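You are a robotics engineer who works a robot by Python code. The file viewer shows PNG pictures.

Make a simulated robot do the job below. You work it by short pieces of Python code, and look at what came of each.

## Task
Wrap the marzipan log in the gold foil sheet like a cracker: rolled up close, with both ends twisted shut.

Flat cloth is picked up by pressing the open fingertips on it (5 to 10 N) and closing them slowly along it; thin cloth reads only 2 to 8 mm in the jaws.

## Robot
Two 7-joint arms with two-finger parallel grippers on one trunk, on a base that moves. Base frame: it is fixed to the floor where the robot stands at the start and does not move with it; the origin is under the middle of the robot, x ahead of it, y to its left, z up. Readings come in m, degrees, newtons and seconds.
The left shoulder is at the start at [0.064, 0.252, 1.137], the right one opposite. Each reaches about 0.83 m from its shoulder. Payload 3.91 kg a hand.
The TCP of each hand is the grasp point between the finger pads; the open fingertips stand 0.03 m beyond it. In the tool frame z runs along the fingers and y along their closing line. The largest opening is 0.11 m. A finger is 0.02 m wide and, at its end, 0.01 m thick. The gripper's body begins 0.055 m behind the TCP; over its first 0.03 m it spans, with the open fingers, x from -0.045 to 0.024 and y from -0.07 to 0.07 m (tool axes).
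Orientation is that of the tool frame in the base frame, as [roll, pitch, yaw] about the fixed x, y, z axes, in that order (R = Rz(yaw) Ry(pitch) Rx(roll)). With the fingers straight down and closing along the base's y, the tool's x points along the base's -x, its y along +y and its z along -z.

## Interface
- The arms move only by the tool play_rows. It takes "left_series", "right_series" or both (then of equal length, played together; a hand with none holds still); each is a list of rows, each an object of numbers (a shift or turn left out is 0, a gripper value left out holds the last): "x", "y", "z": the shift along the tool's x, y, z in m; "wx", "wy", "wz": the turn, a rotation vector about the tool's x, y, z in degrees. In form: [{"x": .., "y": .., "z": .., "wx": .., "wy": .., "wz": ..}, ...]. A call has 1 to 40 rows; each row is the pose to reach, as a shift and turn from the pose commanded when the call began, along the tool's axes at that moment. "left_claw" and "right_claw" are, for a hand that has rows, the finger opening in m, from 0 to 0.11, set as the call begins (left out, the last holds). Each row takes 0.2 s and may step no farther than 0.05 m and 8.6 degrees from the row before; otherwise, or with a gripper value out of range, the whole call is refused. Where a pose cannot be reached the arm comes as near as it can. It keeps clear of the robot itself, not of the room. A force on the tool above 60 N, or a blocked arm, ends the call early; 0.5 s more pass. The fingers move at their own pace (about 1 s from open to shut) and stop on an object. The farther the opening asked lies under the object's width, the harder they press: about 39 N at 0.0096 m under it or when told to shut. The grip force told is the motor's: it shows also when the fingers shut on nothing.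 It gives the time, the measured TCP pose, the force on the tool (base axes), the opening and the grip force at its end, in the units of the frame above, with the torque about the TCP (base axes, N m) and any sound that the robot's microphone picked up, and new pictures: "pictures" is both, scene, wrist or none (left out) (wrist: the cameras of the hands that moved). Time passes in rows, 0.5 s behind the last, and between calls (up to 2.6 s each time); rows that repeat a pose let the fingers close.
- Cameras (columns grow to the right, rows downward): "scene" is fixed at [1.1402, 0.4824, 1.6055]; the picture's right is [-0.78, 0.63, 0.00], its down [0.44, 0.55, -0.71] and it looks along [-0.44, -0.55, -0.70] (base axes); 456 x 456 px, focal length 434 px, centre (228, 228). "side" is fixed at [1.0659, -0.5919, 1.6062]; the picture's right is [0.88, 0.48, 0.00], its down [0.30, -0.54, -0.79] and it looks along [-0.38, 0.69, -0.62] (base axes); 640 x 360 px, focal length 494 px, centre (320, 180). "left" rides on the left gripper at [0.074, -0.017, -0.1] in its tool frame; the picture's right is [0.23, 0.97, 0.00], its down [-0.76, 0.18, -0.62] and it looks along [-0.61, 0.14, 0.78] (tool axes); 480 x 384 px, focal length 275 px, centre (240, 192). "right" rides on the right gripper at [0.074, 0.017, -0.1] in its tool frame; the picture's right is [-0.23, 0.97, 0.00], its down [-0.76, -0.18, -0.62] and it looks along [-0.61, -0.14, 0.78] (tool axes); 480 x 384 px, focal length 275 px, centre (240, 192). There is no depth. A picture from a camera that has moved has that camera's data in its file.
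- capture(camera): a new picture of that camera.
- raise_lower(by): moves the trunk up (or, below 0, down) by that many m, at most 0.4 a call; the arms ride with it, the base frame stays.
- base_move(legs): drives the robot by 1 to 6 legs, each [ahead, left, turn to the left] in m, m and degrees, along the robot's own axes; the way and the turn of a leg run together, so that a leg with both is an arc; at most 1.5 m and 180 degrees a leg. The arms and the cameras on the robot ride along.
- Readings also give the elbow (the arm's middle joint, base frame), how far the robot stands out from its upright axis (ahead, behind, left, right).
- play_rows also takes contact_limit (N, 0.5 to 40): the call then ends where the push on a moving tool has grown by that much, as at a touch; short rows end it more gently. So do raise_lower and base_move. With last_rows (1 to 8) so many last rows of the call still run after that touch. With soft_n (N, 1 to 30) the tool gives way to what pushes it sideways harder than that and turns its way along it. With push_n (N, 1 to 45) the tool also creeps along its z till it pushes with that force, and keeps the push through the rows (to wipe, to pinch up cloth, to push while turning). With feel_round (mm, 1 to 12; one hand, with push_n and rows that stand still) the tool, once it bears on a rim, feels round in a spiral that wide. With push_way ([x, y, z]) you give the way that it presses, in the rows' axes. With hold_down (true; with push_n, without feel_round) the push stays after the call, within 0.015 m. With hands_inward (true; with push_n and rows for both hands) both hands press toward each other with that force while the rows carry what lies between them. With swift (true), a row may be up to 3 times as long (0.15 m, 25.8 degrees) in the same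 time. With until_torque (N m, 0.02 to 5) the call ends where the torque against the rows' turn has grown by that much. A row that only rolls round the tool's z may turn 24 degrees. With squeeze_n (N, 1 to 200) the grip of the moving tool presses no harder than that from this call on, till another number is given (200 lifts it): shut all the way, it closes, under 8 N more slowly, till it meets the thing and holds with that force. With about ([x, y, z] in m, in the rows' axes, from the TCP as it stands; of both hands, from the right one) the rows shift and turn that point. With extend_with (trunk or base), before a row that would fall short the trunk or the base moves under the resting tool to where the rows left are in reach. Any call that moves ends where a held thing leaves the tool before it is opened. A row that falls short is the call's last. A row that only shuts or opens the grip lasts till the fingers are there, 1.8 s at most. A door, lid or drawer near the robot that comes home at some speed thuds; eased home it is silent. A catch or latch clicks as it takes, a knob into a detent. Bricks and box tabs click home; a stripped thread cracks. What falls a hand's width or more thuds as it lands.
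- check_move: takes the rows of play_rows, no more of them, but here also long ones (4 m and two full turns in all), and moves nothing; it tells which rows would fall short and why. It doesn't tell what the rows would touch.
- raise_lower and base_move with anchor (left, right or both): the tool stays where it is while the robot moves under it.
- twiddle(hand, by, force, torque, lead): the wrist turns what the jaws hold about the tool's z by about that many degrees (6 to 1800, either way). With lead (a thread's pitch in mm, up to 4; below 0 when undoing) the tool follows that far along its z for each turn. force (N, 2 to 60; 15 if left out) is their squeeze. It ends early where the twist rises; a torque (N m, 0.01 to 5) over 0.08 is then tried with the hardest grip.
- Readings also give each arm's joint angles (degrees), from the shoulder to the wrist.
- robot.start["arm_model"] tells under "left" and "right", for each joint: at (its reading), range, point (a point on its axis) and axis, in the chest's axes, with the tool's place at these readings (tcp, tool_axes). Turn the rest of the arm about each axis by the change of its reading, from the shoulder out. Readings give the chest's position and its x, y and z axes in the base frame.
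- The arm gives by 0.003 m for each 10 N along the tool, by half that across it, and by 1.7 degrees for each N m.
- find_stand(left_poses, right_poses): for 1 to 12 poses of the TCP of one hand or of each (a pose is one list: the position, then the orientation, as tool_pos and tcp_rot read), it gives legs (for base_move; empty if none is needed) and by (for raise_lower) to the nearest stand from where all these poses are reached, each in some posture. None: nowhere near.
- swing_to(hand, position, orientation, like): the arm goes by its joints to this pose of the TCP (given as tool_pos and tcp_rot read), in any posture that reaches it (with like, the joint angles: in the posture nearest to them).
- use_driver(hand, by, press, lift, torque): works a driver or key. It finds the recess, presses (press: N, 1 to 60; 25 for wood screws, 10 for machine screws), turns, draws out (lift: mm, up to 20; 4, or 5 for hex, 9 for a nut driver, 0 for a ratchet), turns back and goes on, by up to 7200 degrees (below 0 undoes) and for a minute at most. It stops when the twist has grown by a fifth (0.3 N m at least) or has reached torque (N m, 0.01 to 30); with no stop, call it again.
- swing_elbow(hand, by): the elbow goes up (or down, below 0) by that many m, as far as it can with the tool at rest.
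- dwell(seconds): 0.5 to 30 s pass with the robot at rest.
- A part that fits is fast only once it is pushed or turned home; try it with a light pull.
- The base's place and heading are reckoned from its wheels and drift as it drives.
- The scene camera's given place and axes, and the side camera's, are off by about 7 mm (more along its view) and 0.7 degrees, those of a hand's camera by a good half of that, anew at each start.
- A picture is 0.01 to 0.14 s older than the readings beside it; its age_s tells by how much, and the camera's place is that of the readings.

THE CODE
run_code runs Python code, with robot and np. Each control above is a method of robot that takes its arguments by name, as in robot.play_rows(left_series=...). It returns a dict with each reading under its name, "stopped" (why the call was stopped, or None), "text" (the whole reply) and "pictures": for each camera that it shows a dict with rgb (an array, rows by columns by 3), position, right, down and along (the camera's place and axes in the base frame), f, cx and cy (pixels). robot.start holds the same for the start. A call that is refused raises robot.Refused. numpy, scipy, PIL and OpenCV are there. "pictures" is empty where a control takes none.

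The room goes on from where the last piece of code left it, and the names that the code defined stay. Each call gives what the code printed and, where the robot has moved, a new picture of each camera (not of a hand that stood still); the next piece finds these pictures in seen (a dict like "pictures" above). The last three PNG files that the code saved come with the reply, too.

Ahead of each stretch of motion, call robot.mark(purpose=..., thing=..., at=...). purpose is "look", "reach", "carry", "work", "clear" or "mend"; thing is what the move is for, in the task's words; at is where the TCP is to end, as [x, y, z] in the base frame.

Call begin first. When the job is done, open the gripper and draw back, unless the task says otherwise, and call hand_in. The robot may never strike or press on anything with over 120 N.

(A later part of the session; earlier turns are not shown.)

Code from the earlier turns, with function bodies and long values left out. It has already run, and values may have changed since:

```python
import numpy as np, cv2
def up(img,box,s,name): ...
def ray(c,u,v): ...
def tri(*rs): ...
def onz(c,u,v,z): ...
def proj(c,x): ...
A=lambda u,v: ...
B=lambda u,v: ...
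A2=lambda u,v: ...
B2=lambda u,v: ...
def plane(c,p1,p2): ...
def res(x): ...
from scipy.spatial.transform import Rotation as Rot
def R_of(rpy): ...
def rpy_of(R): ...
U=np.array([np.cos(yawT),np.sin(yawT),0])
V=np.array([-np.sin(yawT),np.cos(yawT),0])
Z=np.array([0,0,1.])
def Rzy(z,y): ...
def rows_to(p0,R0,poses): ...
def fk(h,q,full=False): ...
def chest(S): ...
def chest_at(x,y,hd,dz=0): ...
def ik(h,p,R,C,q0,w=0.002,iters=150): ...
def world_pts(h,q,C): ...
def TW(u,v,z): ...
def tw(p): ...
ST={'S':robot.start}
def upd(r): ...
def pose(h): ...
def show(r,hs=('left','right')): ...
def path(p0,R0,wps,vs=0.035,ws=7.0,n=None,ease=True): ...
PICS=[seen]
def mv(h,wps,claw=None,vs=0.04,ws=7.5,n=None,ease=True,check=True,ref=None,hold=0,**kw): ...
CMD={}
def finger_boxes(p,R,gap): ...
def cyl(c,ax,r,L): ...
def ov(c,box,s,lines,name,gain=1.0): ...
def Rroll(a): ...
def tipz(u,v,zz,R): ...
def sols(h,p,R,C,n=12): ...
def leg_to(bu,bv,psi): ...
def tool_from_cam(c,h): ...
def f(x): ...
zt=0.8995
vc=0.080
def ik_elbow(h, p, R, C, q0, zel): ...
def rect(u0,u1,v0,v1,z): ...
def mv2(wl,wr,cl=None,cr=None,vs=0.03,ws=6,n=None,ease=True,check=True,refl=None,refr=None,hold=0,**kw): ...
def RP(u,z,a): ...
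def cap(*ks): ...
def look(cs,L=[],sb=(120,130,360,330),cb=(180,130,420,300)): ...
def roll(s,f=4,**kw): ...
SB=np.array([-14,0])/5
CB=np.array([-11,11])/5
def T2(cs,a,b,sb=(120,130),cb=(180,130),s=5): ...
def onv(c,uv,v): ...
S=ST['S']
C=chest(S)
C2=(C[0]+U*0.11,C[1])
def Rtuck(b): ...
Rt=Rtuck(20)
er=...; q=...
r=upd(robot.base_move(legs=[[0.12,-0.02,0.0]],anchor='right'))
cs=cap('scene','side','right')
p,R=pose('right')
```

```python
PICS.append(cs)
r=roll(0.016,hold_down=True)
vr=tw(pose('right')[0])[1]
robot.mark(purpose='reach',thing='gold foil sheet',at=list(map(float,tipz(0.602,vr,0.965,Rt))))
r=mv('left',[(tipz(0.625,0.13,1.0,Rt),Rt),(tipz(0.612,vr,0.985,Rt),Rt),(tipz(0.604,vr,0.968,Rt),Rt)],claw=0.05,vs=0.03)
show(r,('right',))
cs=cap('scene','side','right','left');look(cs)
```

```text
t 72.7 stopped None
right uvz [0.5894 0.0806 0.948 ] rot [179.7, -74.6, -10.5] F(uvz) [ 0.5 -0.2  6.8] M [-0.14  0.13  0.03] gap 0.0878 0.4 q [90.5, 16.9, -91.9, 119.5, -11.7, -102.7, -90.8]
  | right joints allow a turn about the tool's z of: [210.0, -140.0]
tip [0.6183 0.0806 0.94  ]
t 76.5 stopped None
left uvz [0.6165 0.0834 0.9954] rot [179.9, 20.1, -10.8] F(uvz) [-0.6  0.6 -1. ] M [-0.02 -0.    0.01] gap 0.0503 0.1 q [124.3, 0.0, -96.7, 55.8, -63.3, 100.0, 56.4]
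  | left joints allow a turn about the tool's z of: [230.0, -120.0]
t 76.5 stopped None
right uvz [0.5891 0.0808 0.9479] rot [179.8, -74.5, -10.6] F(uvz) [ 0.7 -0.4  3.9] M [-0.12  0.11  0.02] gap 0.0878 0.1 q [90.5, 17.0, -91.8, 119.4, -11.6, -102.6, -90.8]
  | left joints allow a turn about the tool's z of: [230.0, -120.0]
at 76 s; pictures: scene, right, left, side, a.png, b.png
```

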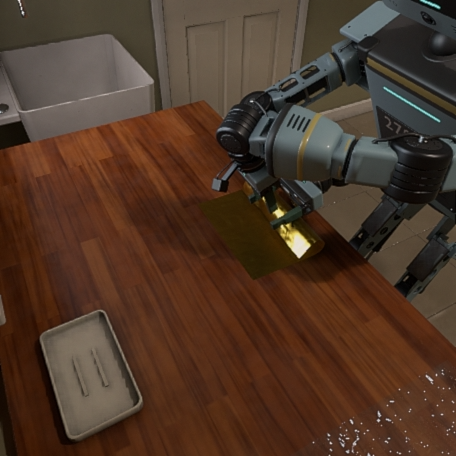

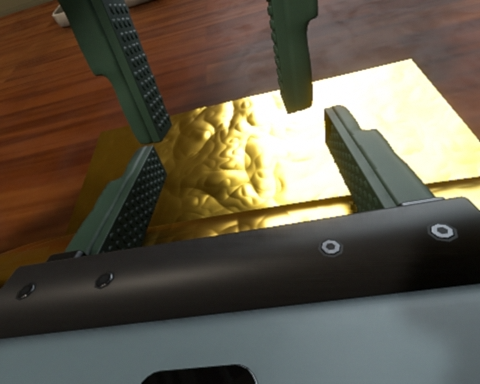

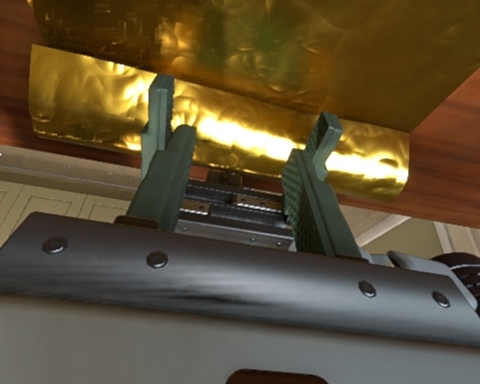

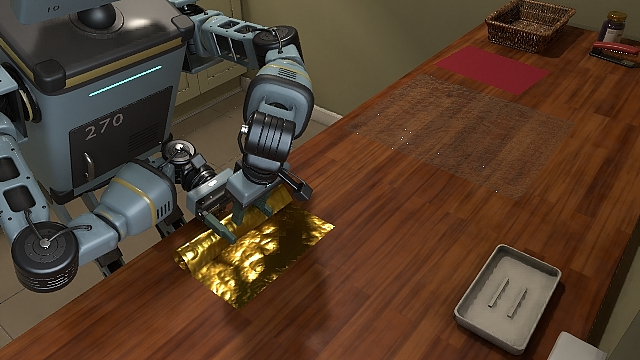

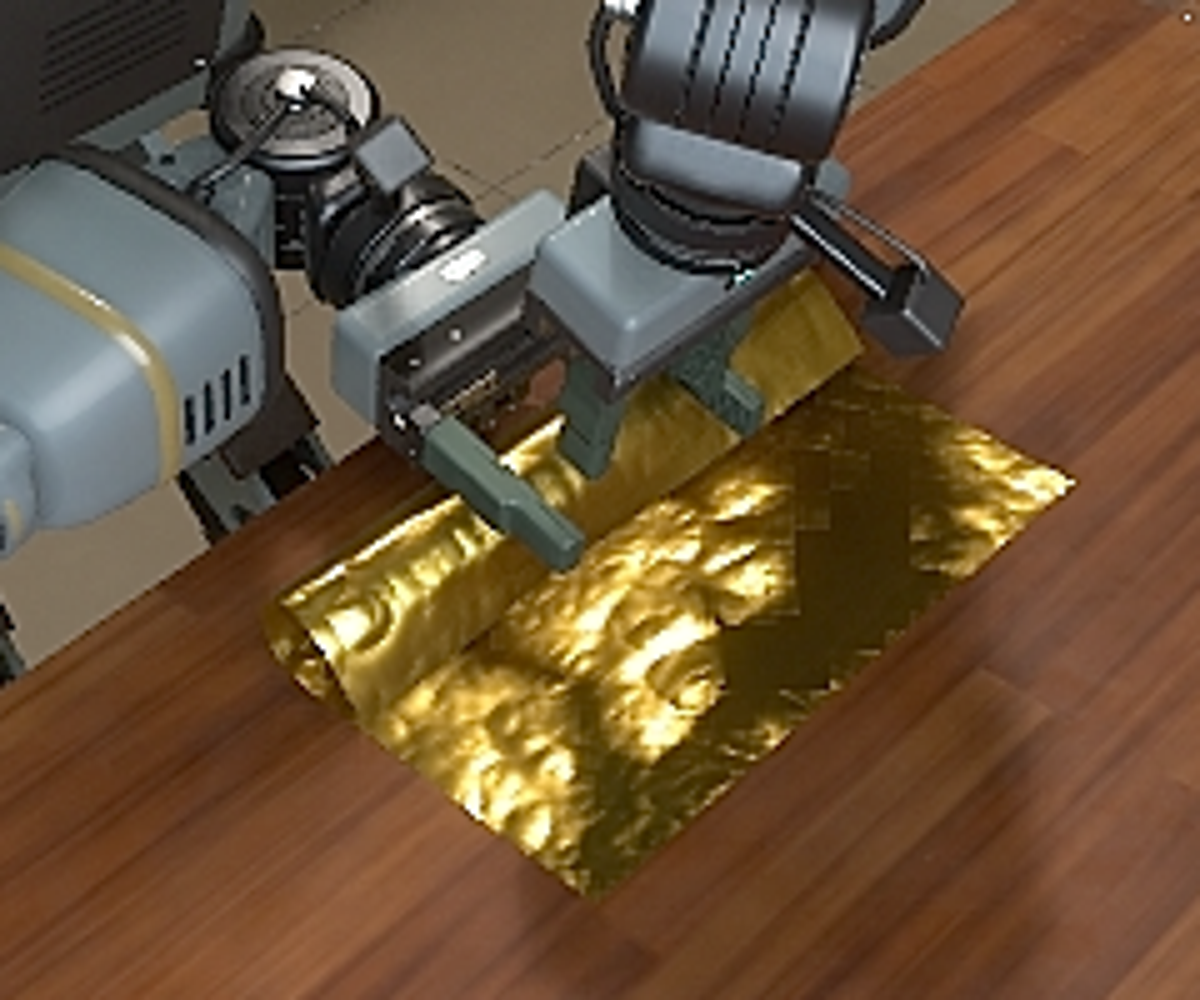

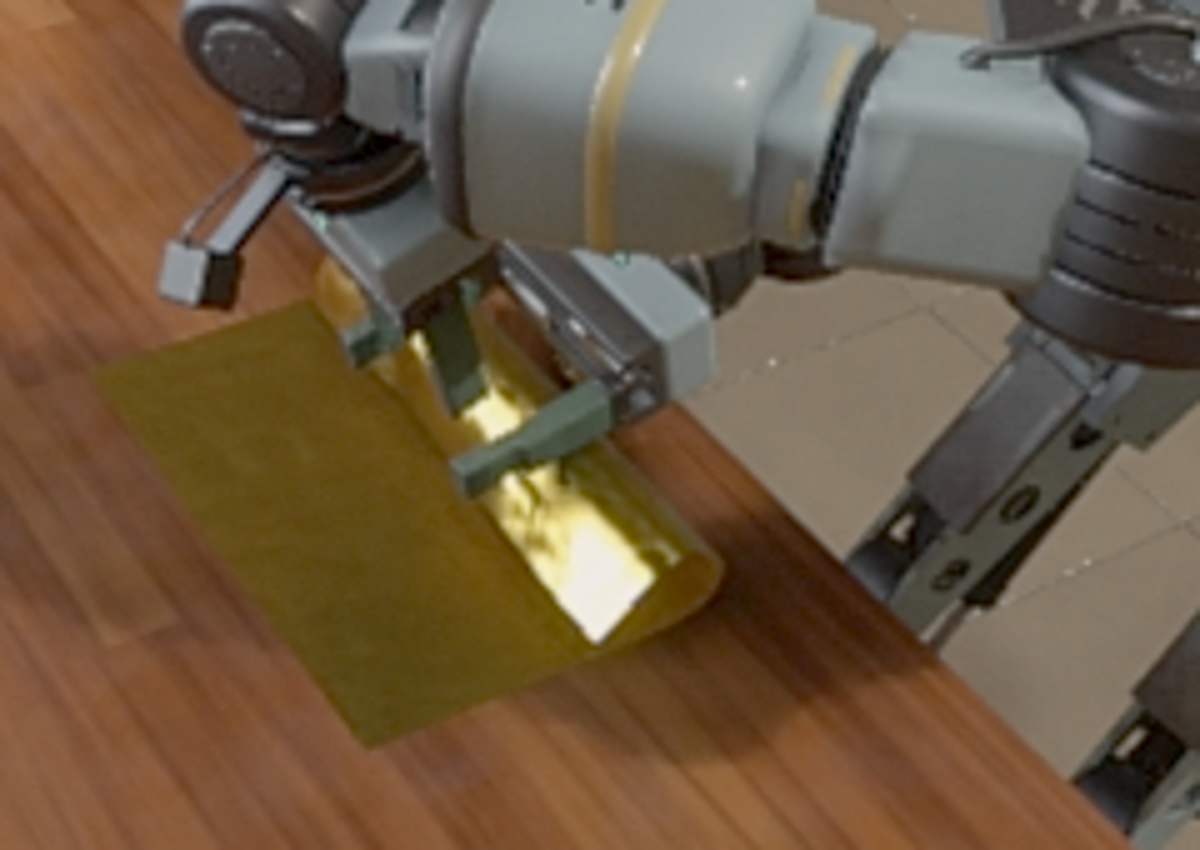

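```python
PICS.append(cs)
print('left corner',T2(cs,(863,350),(597,645)))
print('right corner',onv(cs['side'],np.array((362,722))/5+[120,130]-SB,-0.056))
LB=np.array([3.0,3.0])
print(onv(cs['left'],np.array((32,44))-LB,0.215),onv(cs['left'],np.array((409,133))-LB,-0.056))
for a_,b_ in (((600,535),(235,92)),):
    pass
ov(cs['left'],(0,0,480,260),3,finger_boxes(*pose('right'),0.088)+cyl(TW(0.562,vc,0.9215),V,0.0215,0.125),'c.png',1.3)
ov(cs['side'],(160,180,310,290),8,cyl(TW(0.562,vc,0.9215),V,0.0215,0.125),'a.png',1.3)
```

```text
left corner (array([0.5992, 0.2152, 0.9093]), [0.0032, 0.0032])
right corner [ 0.589  -0.056   0.9041]
[0.5992 0.215  0.9114] [ 0.5854 -0.056   0.8942]
at 76 s; pictures: c.png, a.png
```

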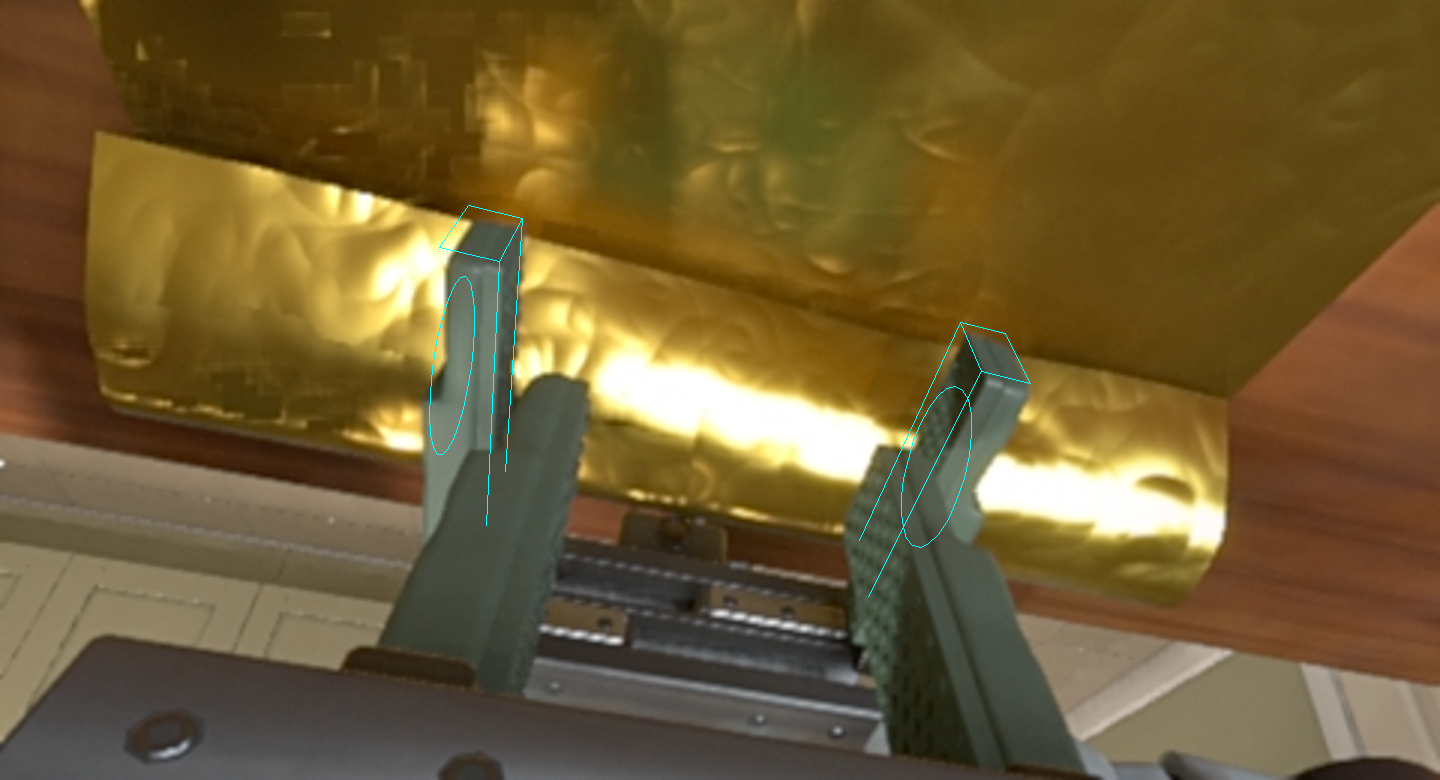

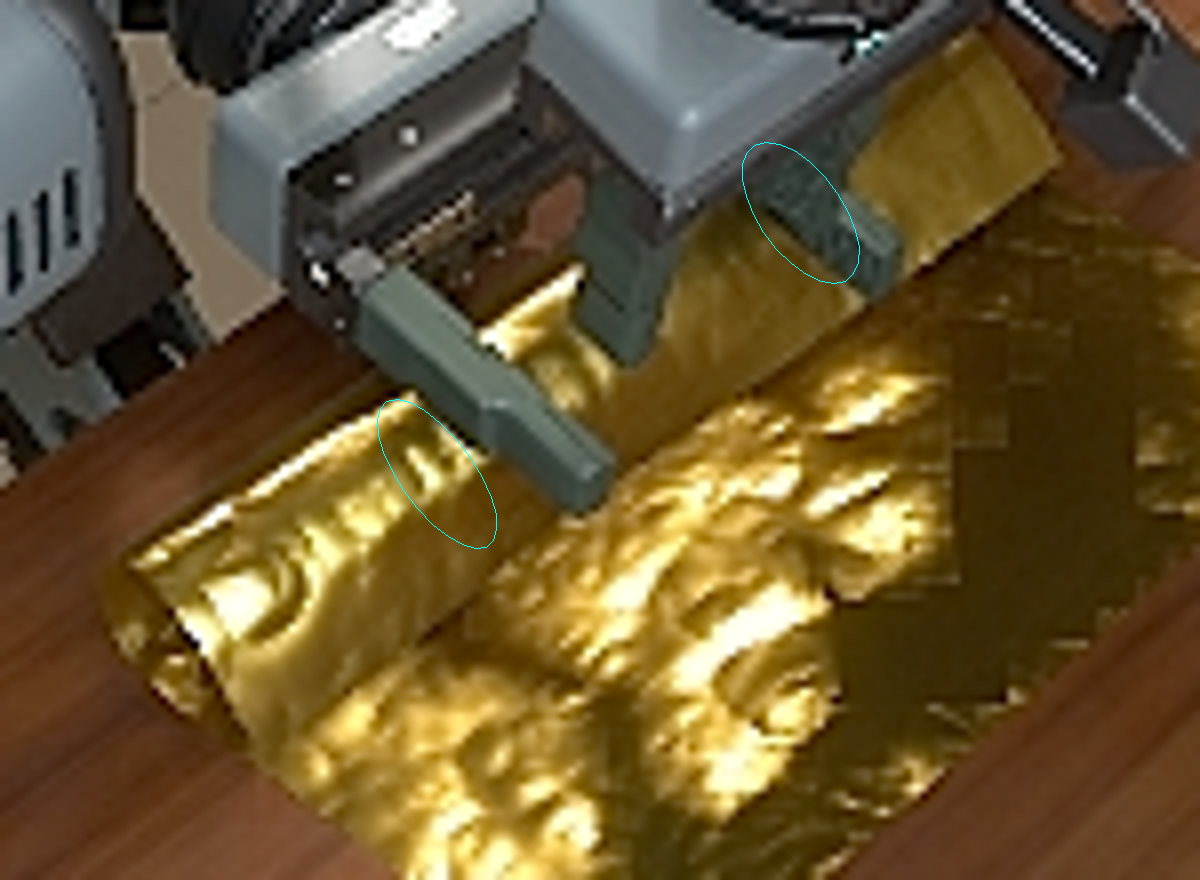

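```python
vr=0.0805
def TK(u,z_,Rt_=Rt): # corner of the tuck finger
    return (TW(u,vr,z_)+Rt_[:,0]*0.01-Rt_[:,2]*0.03,Rt_)
robot.mark(purpose='work',thing='gold foil sheet',at=list(map(float,TK(0.585,0.911)[0])))
r=mv('left',[TK(0.602,0.955),TK(0.603,0.925),TK(0.599,0.912)],vs=0.012)
r=mv('left',[TK(0.583,0.911)],vs=0.003,ease=False,contact_limit=2.5,ref=CMD['left'])
show(r,('right',));p,R=pose('left');print('corner',tw(p-R[:,0]*0.01+R[:,2]*0.03))
cs=cap('scene','side','right','left');look(cs);ov(cs['left'],(0,0,480,260),3,[],'c.png',1.3)
```

```text
t 78.5 stopped None
left uvz [0.6178 0.0787 0.9388] rot [179.8, 20.1, -10.9] F(uvz) [ 0.1 -1.3 -0.3] M [ 0.02  0.01 -0.02] gap 0.0503 0.0 q [119.2, -0.8, -99.0, 54.7, -66.4, 95.5, 54.8]
  | left joints allow a turn about the tool's z of: [230.0, -120.0]
t 80.1 stopped None
left uvz [0.601  0.0777 0.9368] rot [179.8, 20.1, -10.9] F(uvz) [ 0.2  0.1 -0.8] M [-0.02  0.01  0.02] gap 0.0503 0.0 q [119.3, 1.3, -98.9, 61.2, -66.3, 93.8, 58.7]
  | left joints allow a turn about the tool's z of: [230.0, -120.0]
t 80.1 stopped None
right uvz [0.5891 0.0806 0.9479] rot [179.8, -74.5, -10.7] F(uvz) [ 0.7 -0.6  4. ] M [-0.15  0.09  0.02] gap 0.0878 0.0 q [90.5, 17.0, -91.8, 119.4, -11.6, -102.6, -90.8]
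  | left joints allow a turn about the tool's z of: [230.0, -120.0]
corner [0.5813 0.0777 0.9121]
at 80 s; pictures: scene, left, side, a.png, b.png, c.png
```

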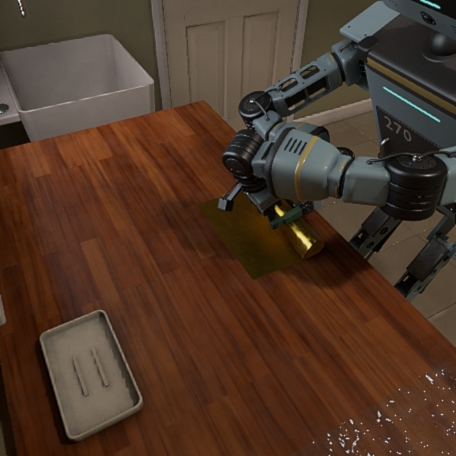

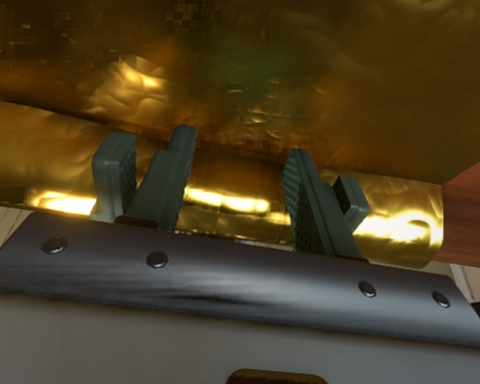

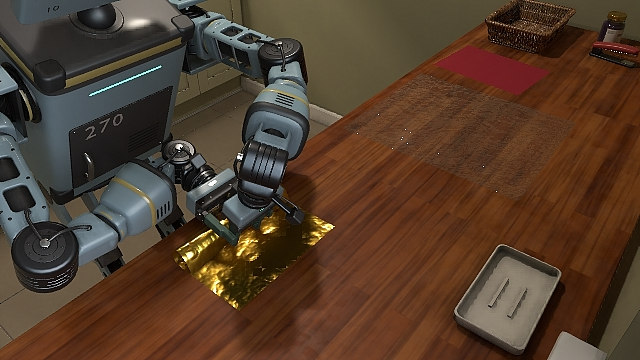

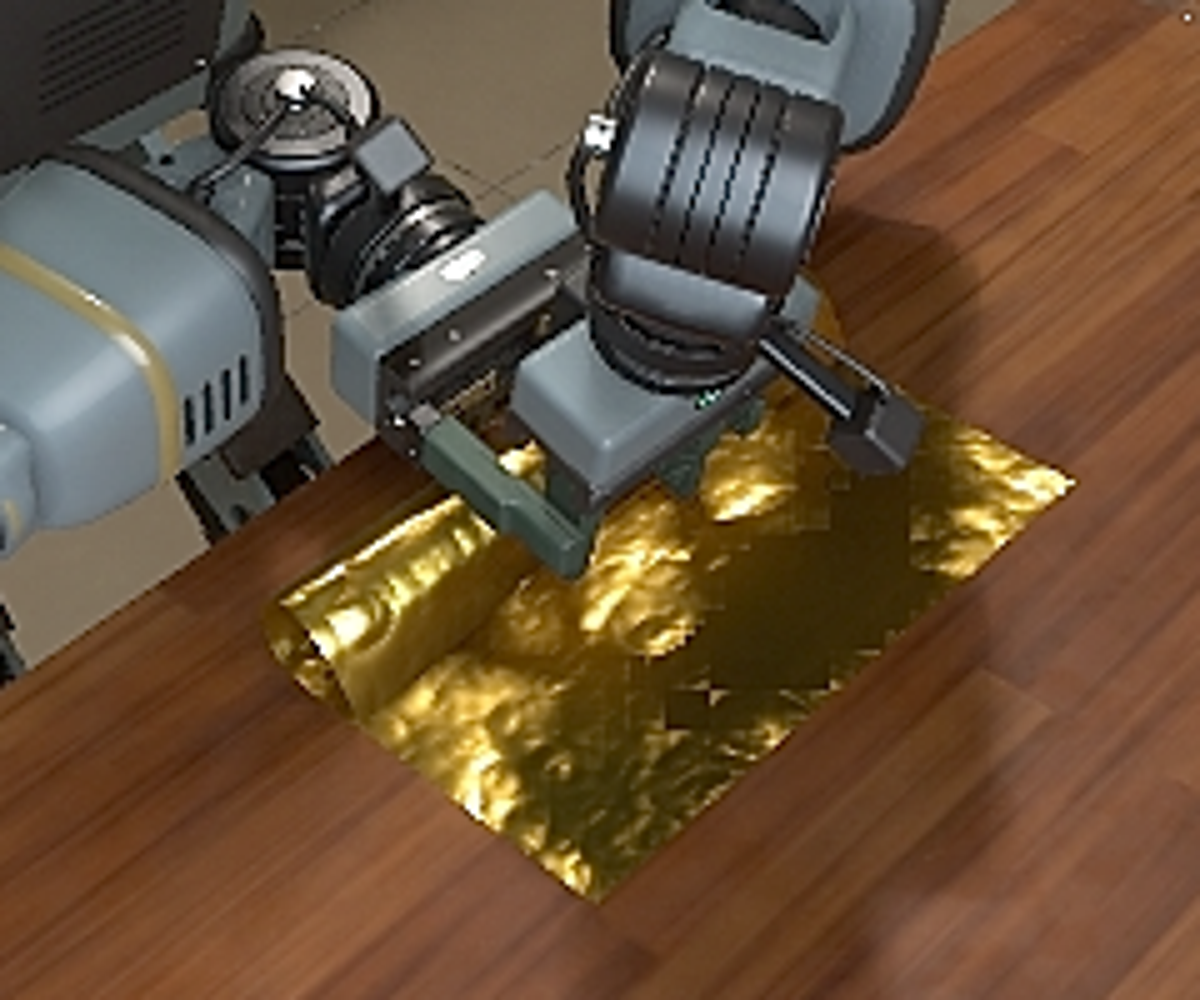

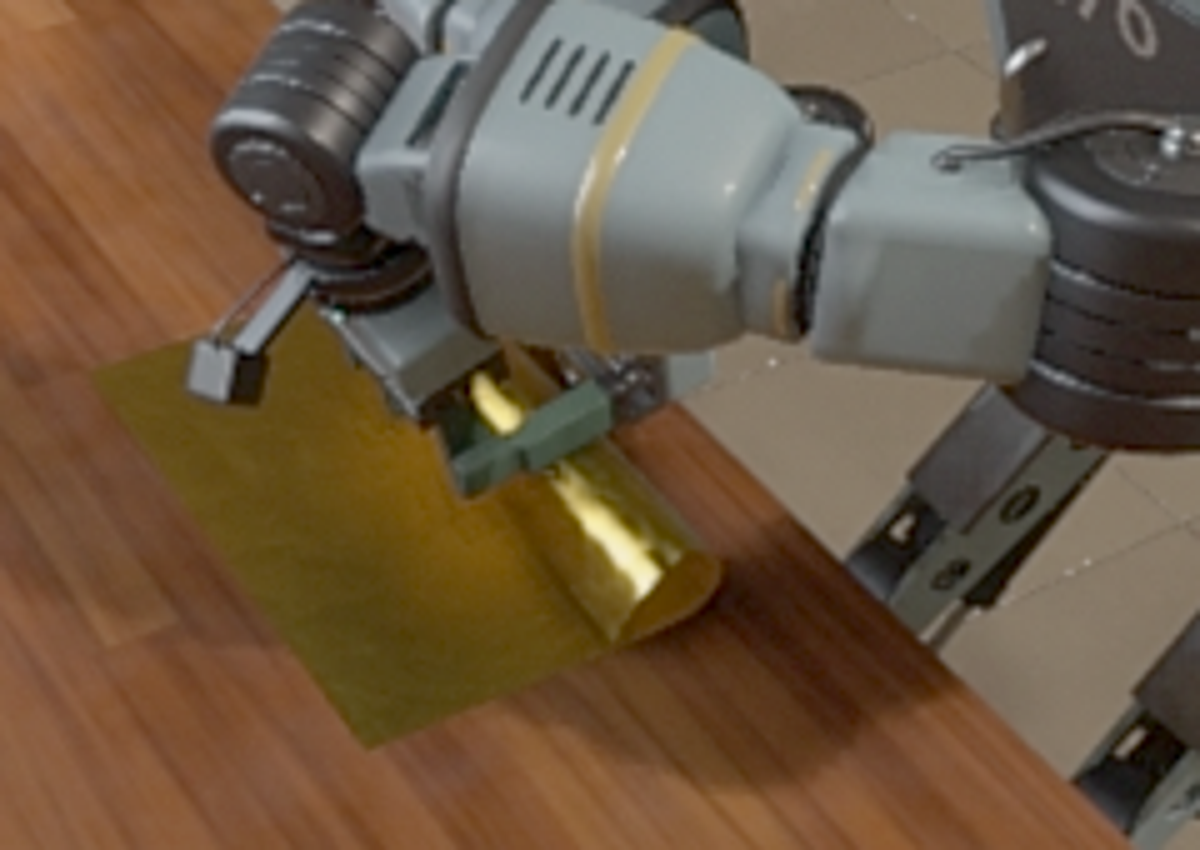

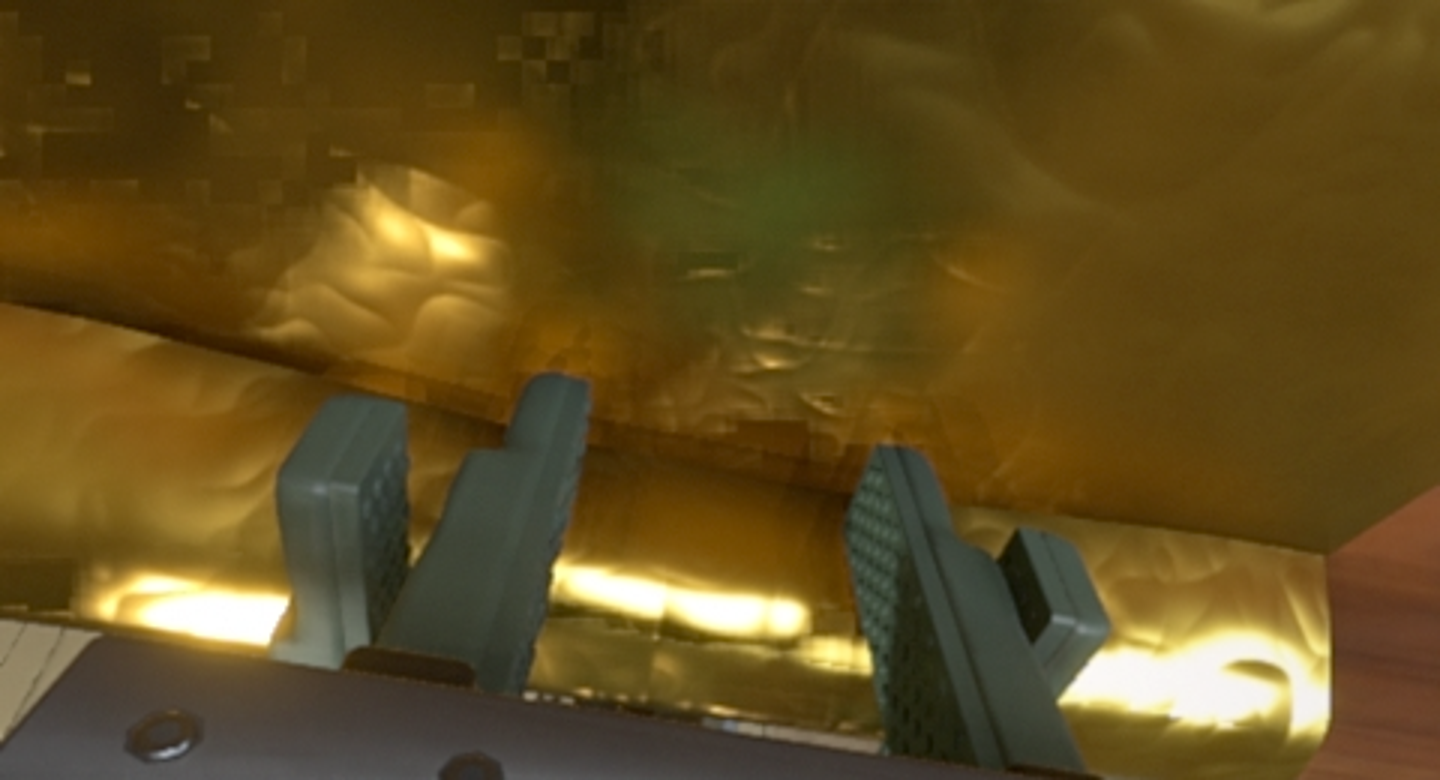

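```python
PICS.append(cs)
def rollpath(p0,R0,c0,s,da,n,Rr=0.0225):
    out=[];adv=[]
    for k in range(1,n+1):
        lam=k/n;a=np.radians(da)*lam;Q=Rot.from_rotvec(V*a).as_matrix()
        d=s*lam+Rr*a;R=Q@R0
        out.append((c0+U*d+Q@(p0-c0)+s*lam*R[:,2],R));adv.append(d)
    return out,adv
pr,Rr_=pose('right');pl_,Rl=CMD['left']
b,adv=rollpath(pr,Rr_,TW(0.560,vr,0.9215),0.007,16,8)
a=[(pl_+U*d*0.95,Rl) for d in adv]
print(tw(b[-1][0]+b[-1][1][:,2]*0.03),tw(b[-1][1][:,2]),adv[-1])
args=dict(left_series=rows_to(pl_,Rl,a),right_series=rows_to(pr,Rr_,b))
print(robot.check_move(**args)['text'])
robot.mark(purpose='work',thing='marzipan log in the gold foil sheet',at=list(map(float,b[-1][0])))
r=upd(robot.play_rows(**args,contact_limit=14));show(r);CMD['left']=a[-1];CMD['right']=b[-1]
cs=cap('scene','side','right','left');look(cs);ov(cs['left'],(0,0,480,260),3,[],'c.png',1.3)
```

```text
[0.6401 0.0804 0.9195] [ 0.8526 -0.0035 -0.5225] 0.013283185307179587
every row is in reach
t 82.2 stopped None
left uvz [0.6148 0.0776 0.9367] rot [179.8, 20.1, -11.1] F(uvz) [ 0.4 -0.3  0.7] M [ 0.   -0.01  0.03] gap 0.0503 0.1 q [119.0, -0.4, -98.9, 56.0, -66.5, 95.1, 55.6]
right uvz [0.6149 0.08   0.9362] rot [-179.9, -58.7, -10.5] F(uvz) [ 0.1 -1.1 -0.5] M [ 0.02 -0.01 -0.02] gap 0.0878 0.0 q [90.7, 17.2, -82.6, 114.7, 7.4, -97.8, -96.2]
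  | left joints allow a turn about the tool's z of: [230.0, -120.0]
  | right joints allow a turn about the tool's z of: [180.0, -140.0]
at 82 s; pictures: scene, right, left, side, a.png, b.png, c.png
```

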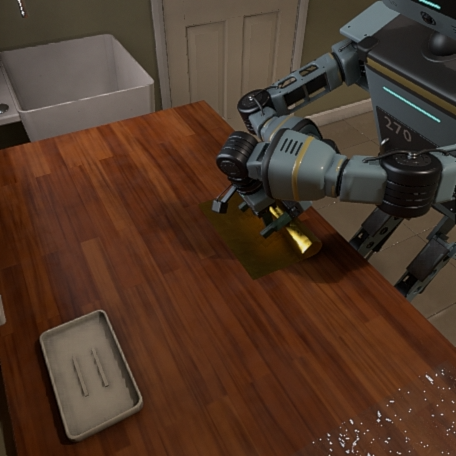

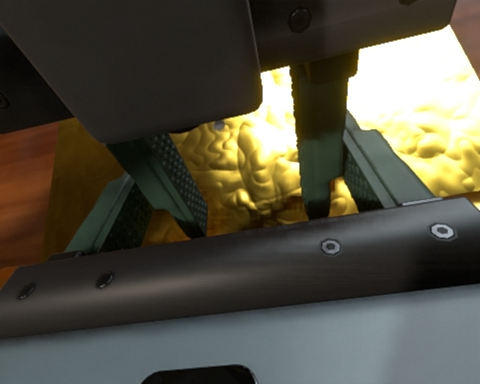

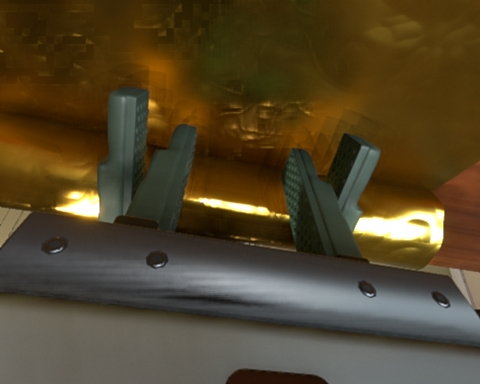

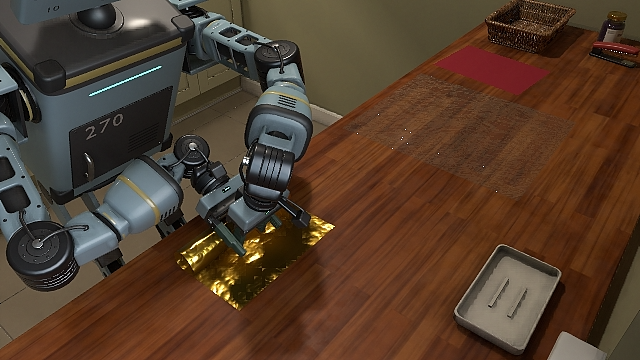

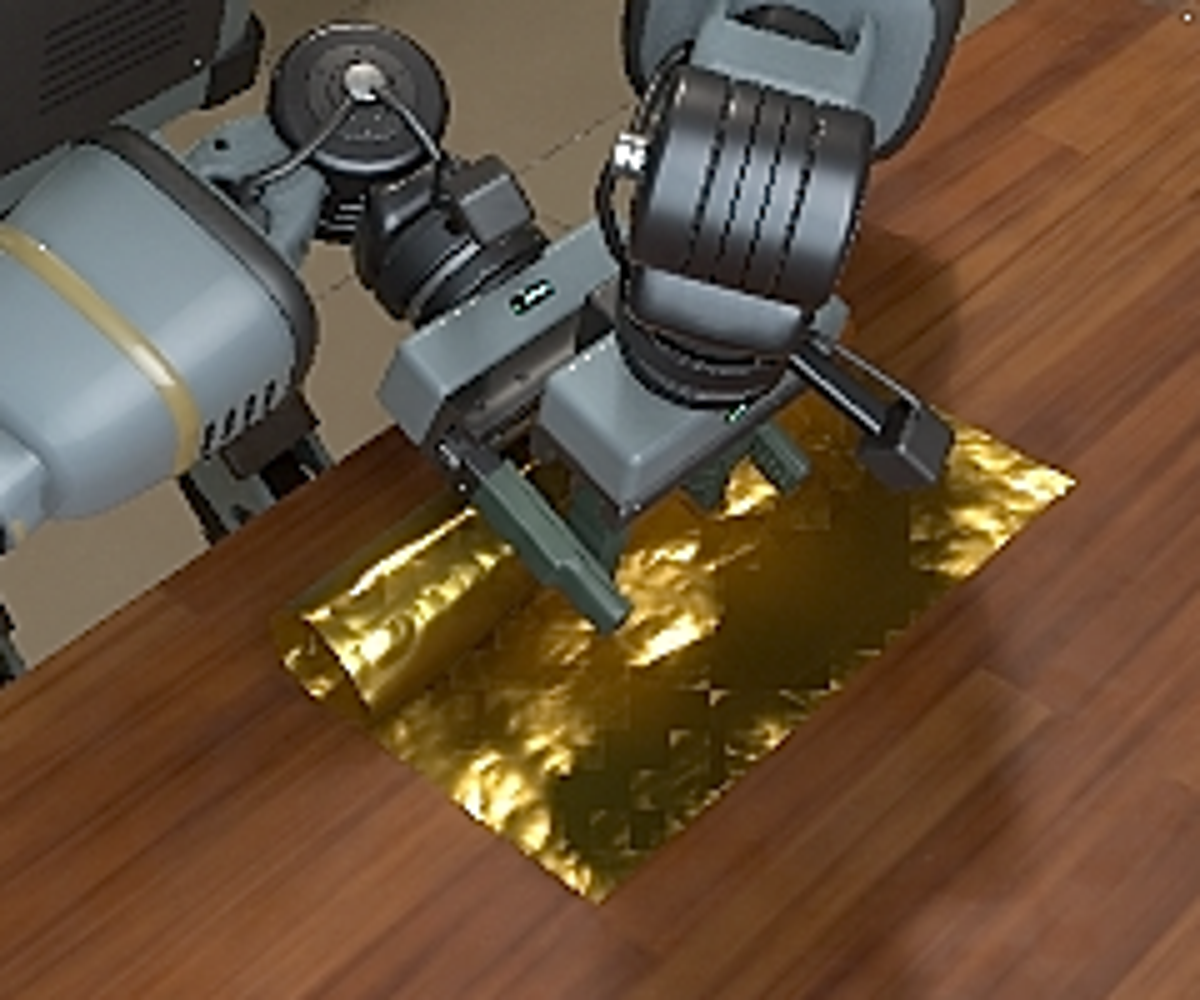

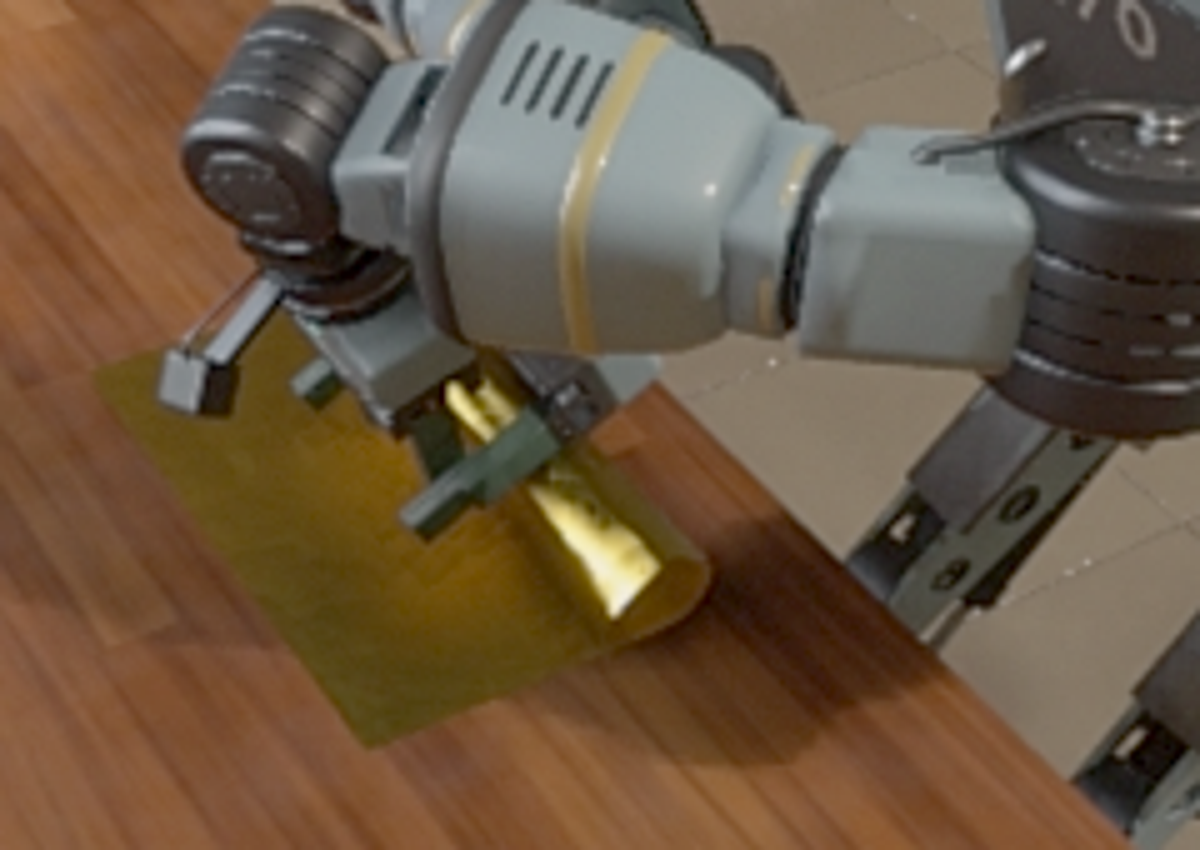

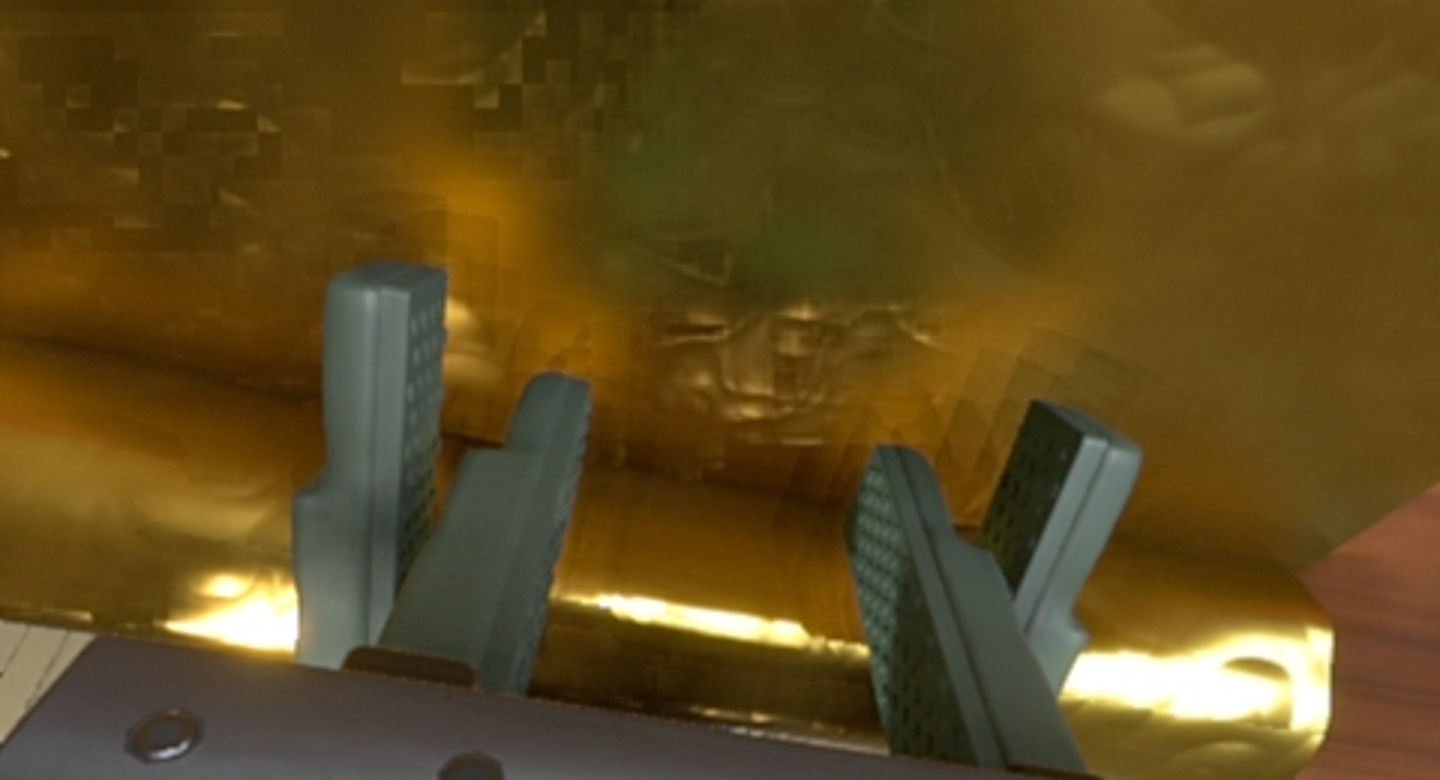

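```python
PICS.append(cs)
def ovb(c,bias,box,s,lines,name,gain=1.4):
    c2=dict(c);c2['cx']=c['cx']+bias[0];c2['cy']=c['cy']+bias[1];ov(c2,box,s,lines,name,gain)
def rings(u,r,vs=(-0.055,0.018,0.142,0.215),zc=None):
    zc=zt+r if zc is None else zc
    return [[TW(u+r*np.cos(t),v,zc+r*np.sin(t)) for t in np.linspace(0,2*np.pi,25)] for v in vs]
ovb(cs['side'],SB,(160,200,260,290),11,rings(0.57,0.0235),'a.png',1.6)
ovb(cs['scene'],CB,(260,190,340,270),11,rings(0.57,0.0235),'b.png',1.9)
```

```text
at 82 s; pictures: a.png, b.png
```

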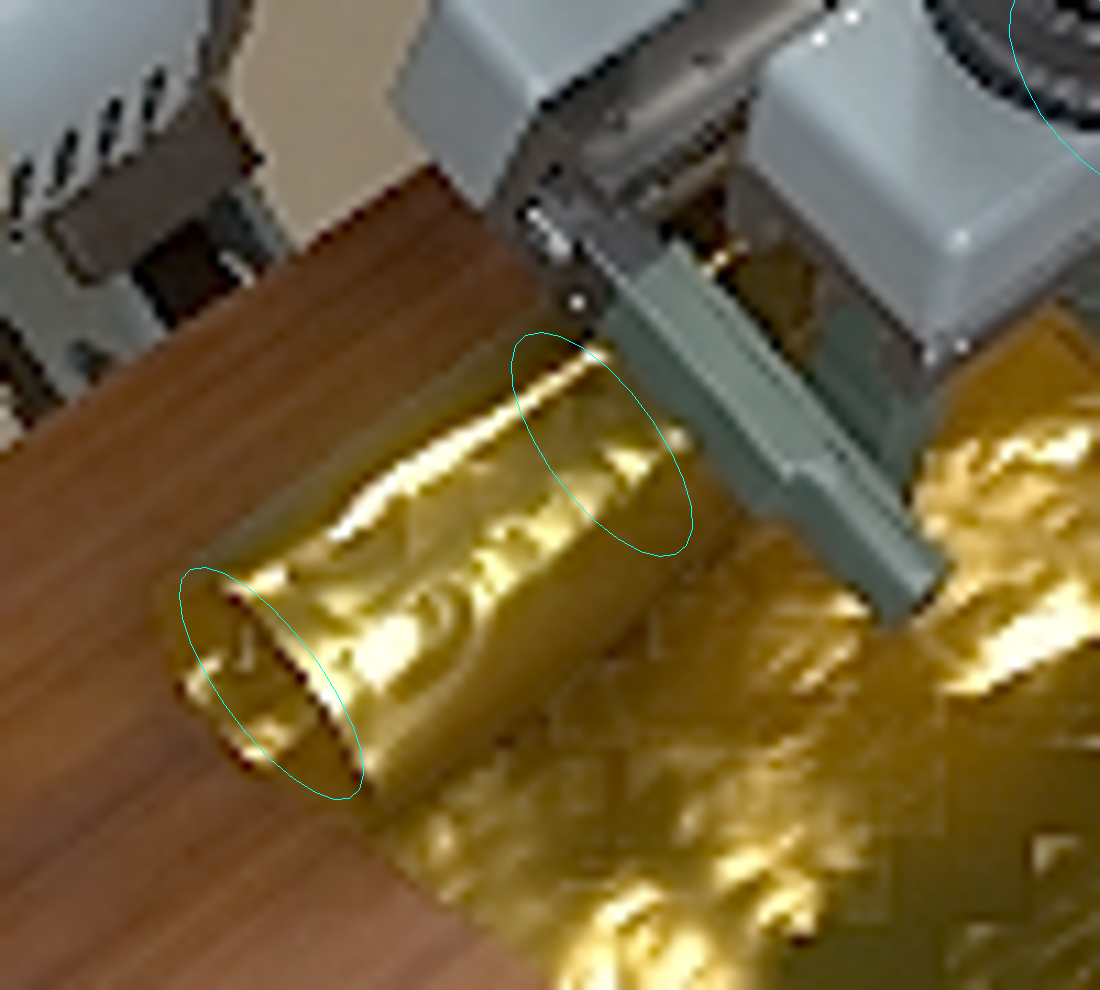

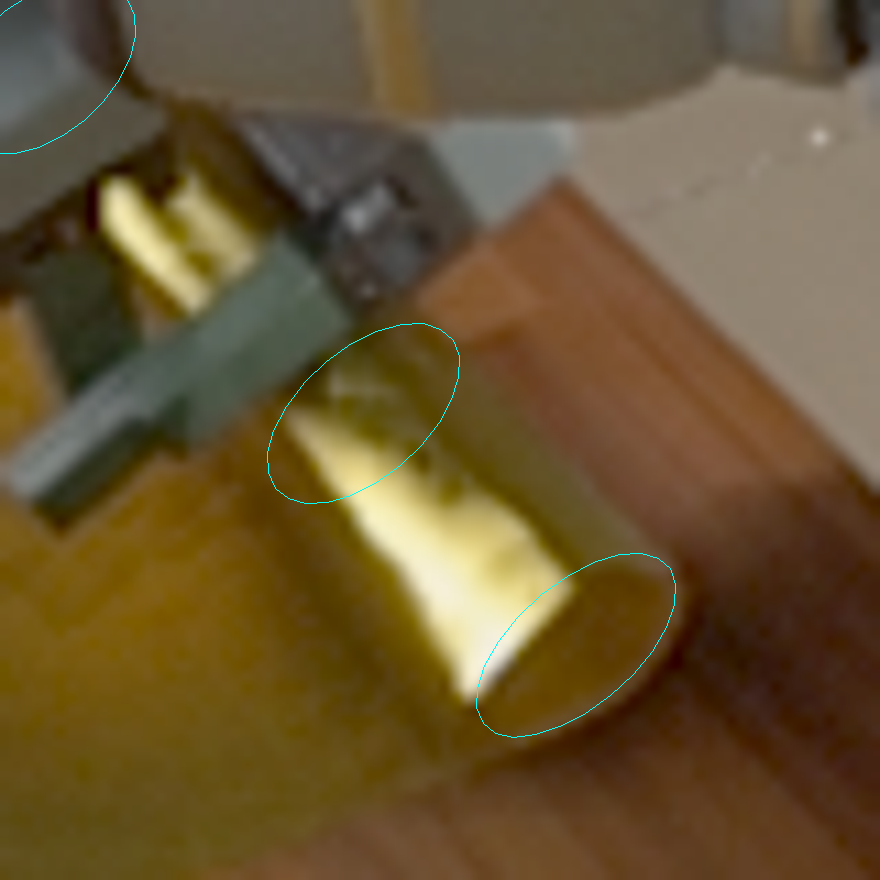

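```python
def CP(cu,zeta,h,a,Rr=0.0228):
    R=Rroll(a);return (TW(cu,vr,zt+0.0005+Rr-0.001)+(Rr+0.01+h)*R[:,0]-zeta*R[:,2],R)
def reset(cu,a0,z0,Rr=0.0228,lift=0.009):
    robot.mark(purpose='reach',thing='marzipan log in the gold foil sheet',at=list(map(float,CP(cu,0.021,0,15,Rr)[0])))
    r=mv('right',[CP(cu,z0,lift,a0,Rr),CP(cu,0.019,lift,15,Rr),CP(cu,0.021,0.003,15,Rr)],vs=0.014,ws=4)
    r=mv('right',[CP(cu,0.021,0.000,15,Rr)],n=3,ease=False,ref=CMD['right'],push_n=3.5,push_way=[-1,0,0],hold_down=True)
    p,R=pose('right');print('x-dist',(p-TW(cu,vr,0.9215))@R[:,0],'zeta',-(p-TW(cu,vr,0.9215))@R[:,2]);return r
r=reset(0.571,31,-0.028)
cs=cap('scene','side','right','left');look(cs);ov(cs['left'],(0,0,480,260),3,[],'c.png',1.3)
```

```text
t 84.1 stopped None
right uvz [0.5584 0.0829 0.961 ] rot [-179.6, -75.1, -11.4] F(uvz) [-0.9 -0.7  0.2] M [-0.    0.01  0.01] gap 0.0878 0.0 q [90.7, 15.5, -92.7, 124.3, -12.6, -109.3, -91.3]
  | right joints allow a turn about the tool's z of: [220.0, -140.0]
t 85.0 stopped None
right uvz [0.5584 0.0814 0.9572] rot [179.4, -75.3, -10.5] F(uvz) [ 0.6 -0.5  7.7] M [-0.19 -0.09  0.02] gap 0.0879 0.3 q [90.4, 15.4, -93.3, 124.0, -13.3, -109.3, -91.2]
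  | right joints allow a turn about the tool's z of: [220.0, -140.0]
x-dist 0.031334255884215574 zeta 0.021254796301963415
at 85 s; pictures: scene, right, side, a.png, b.png, c.png
```

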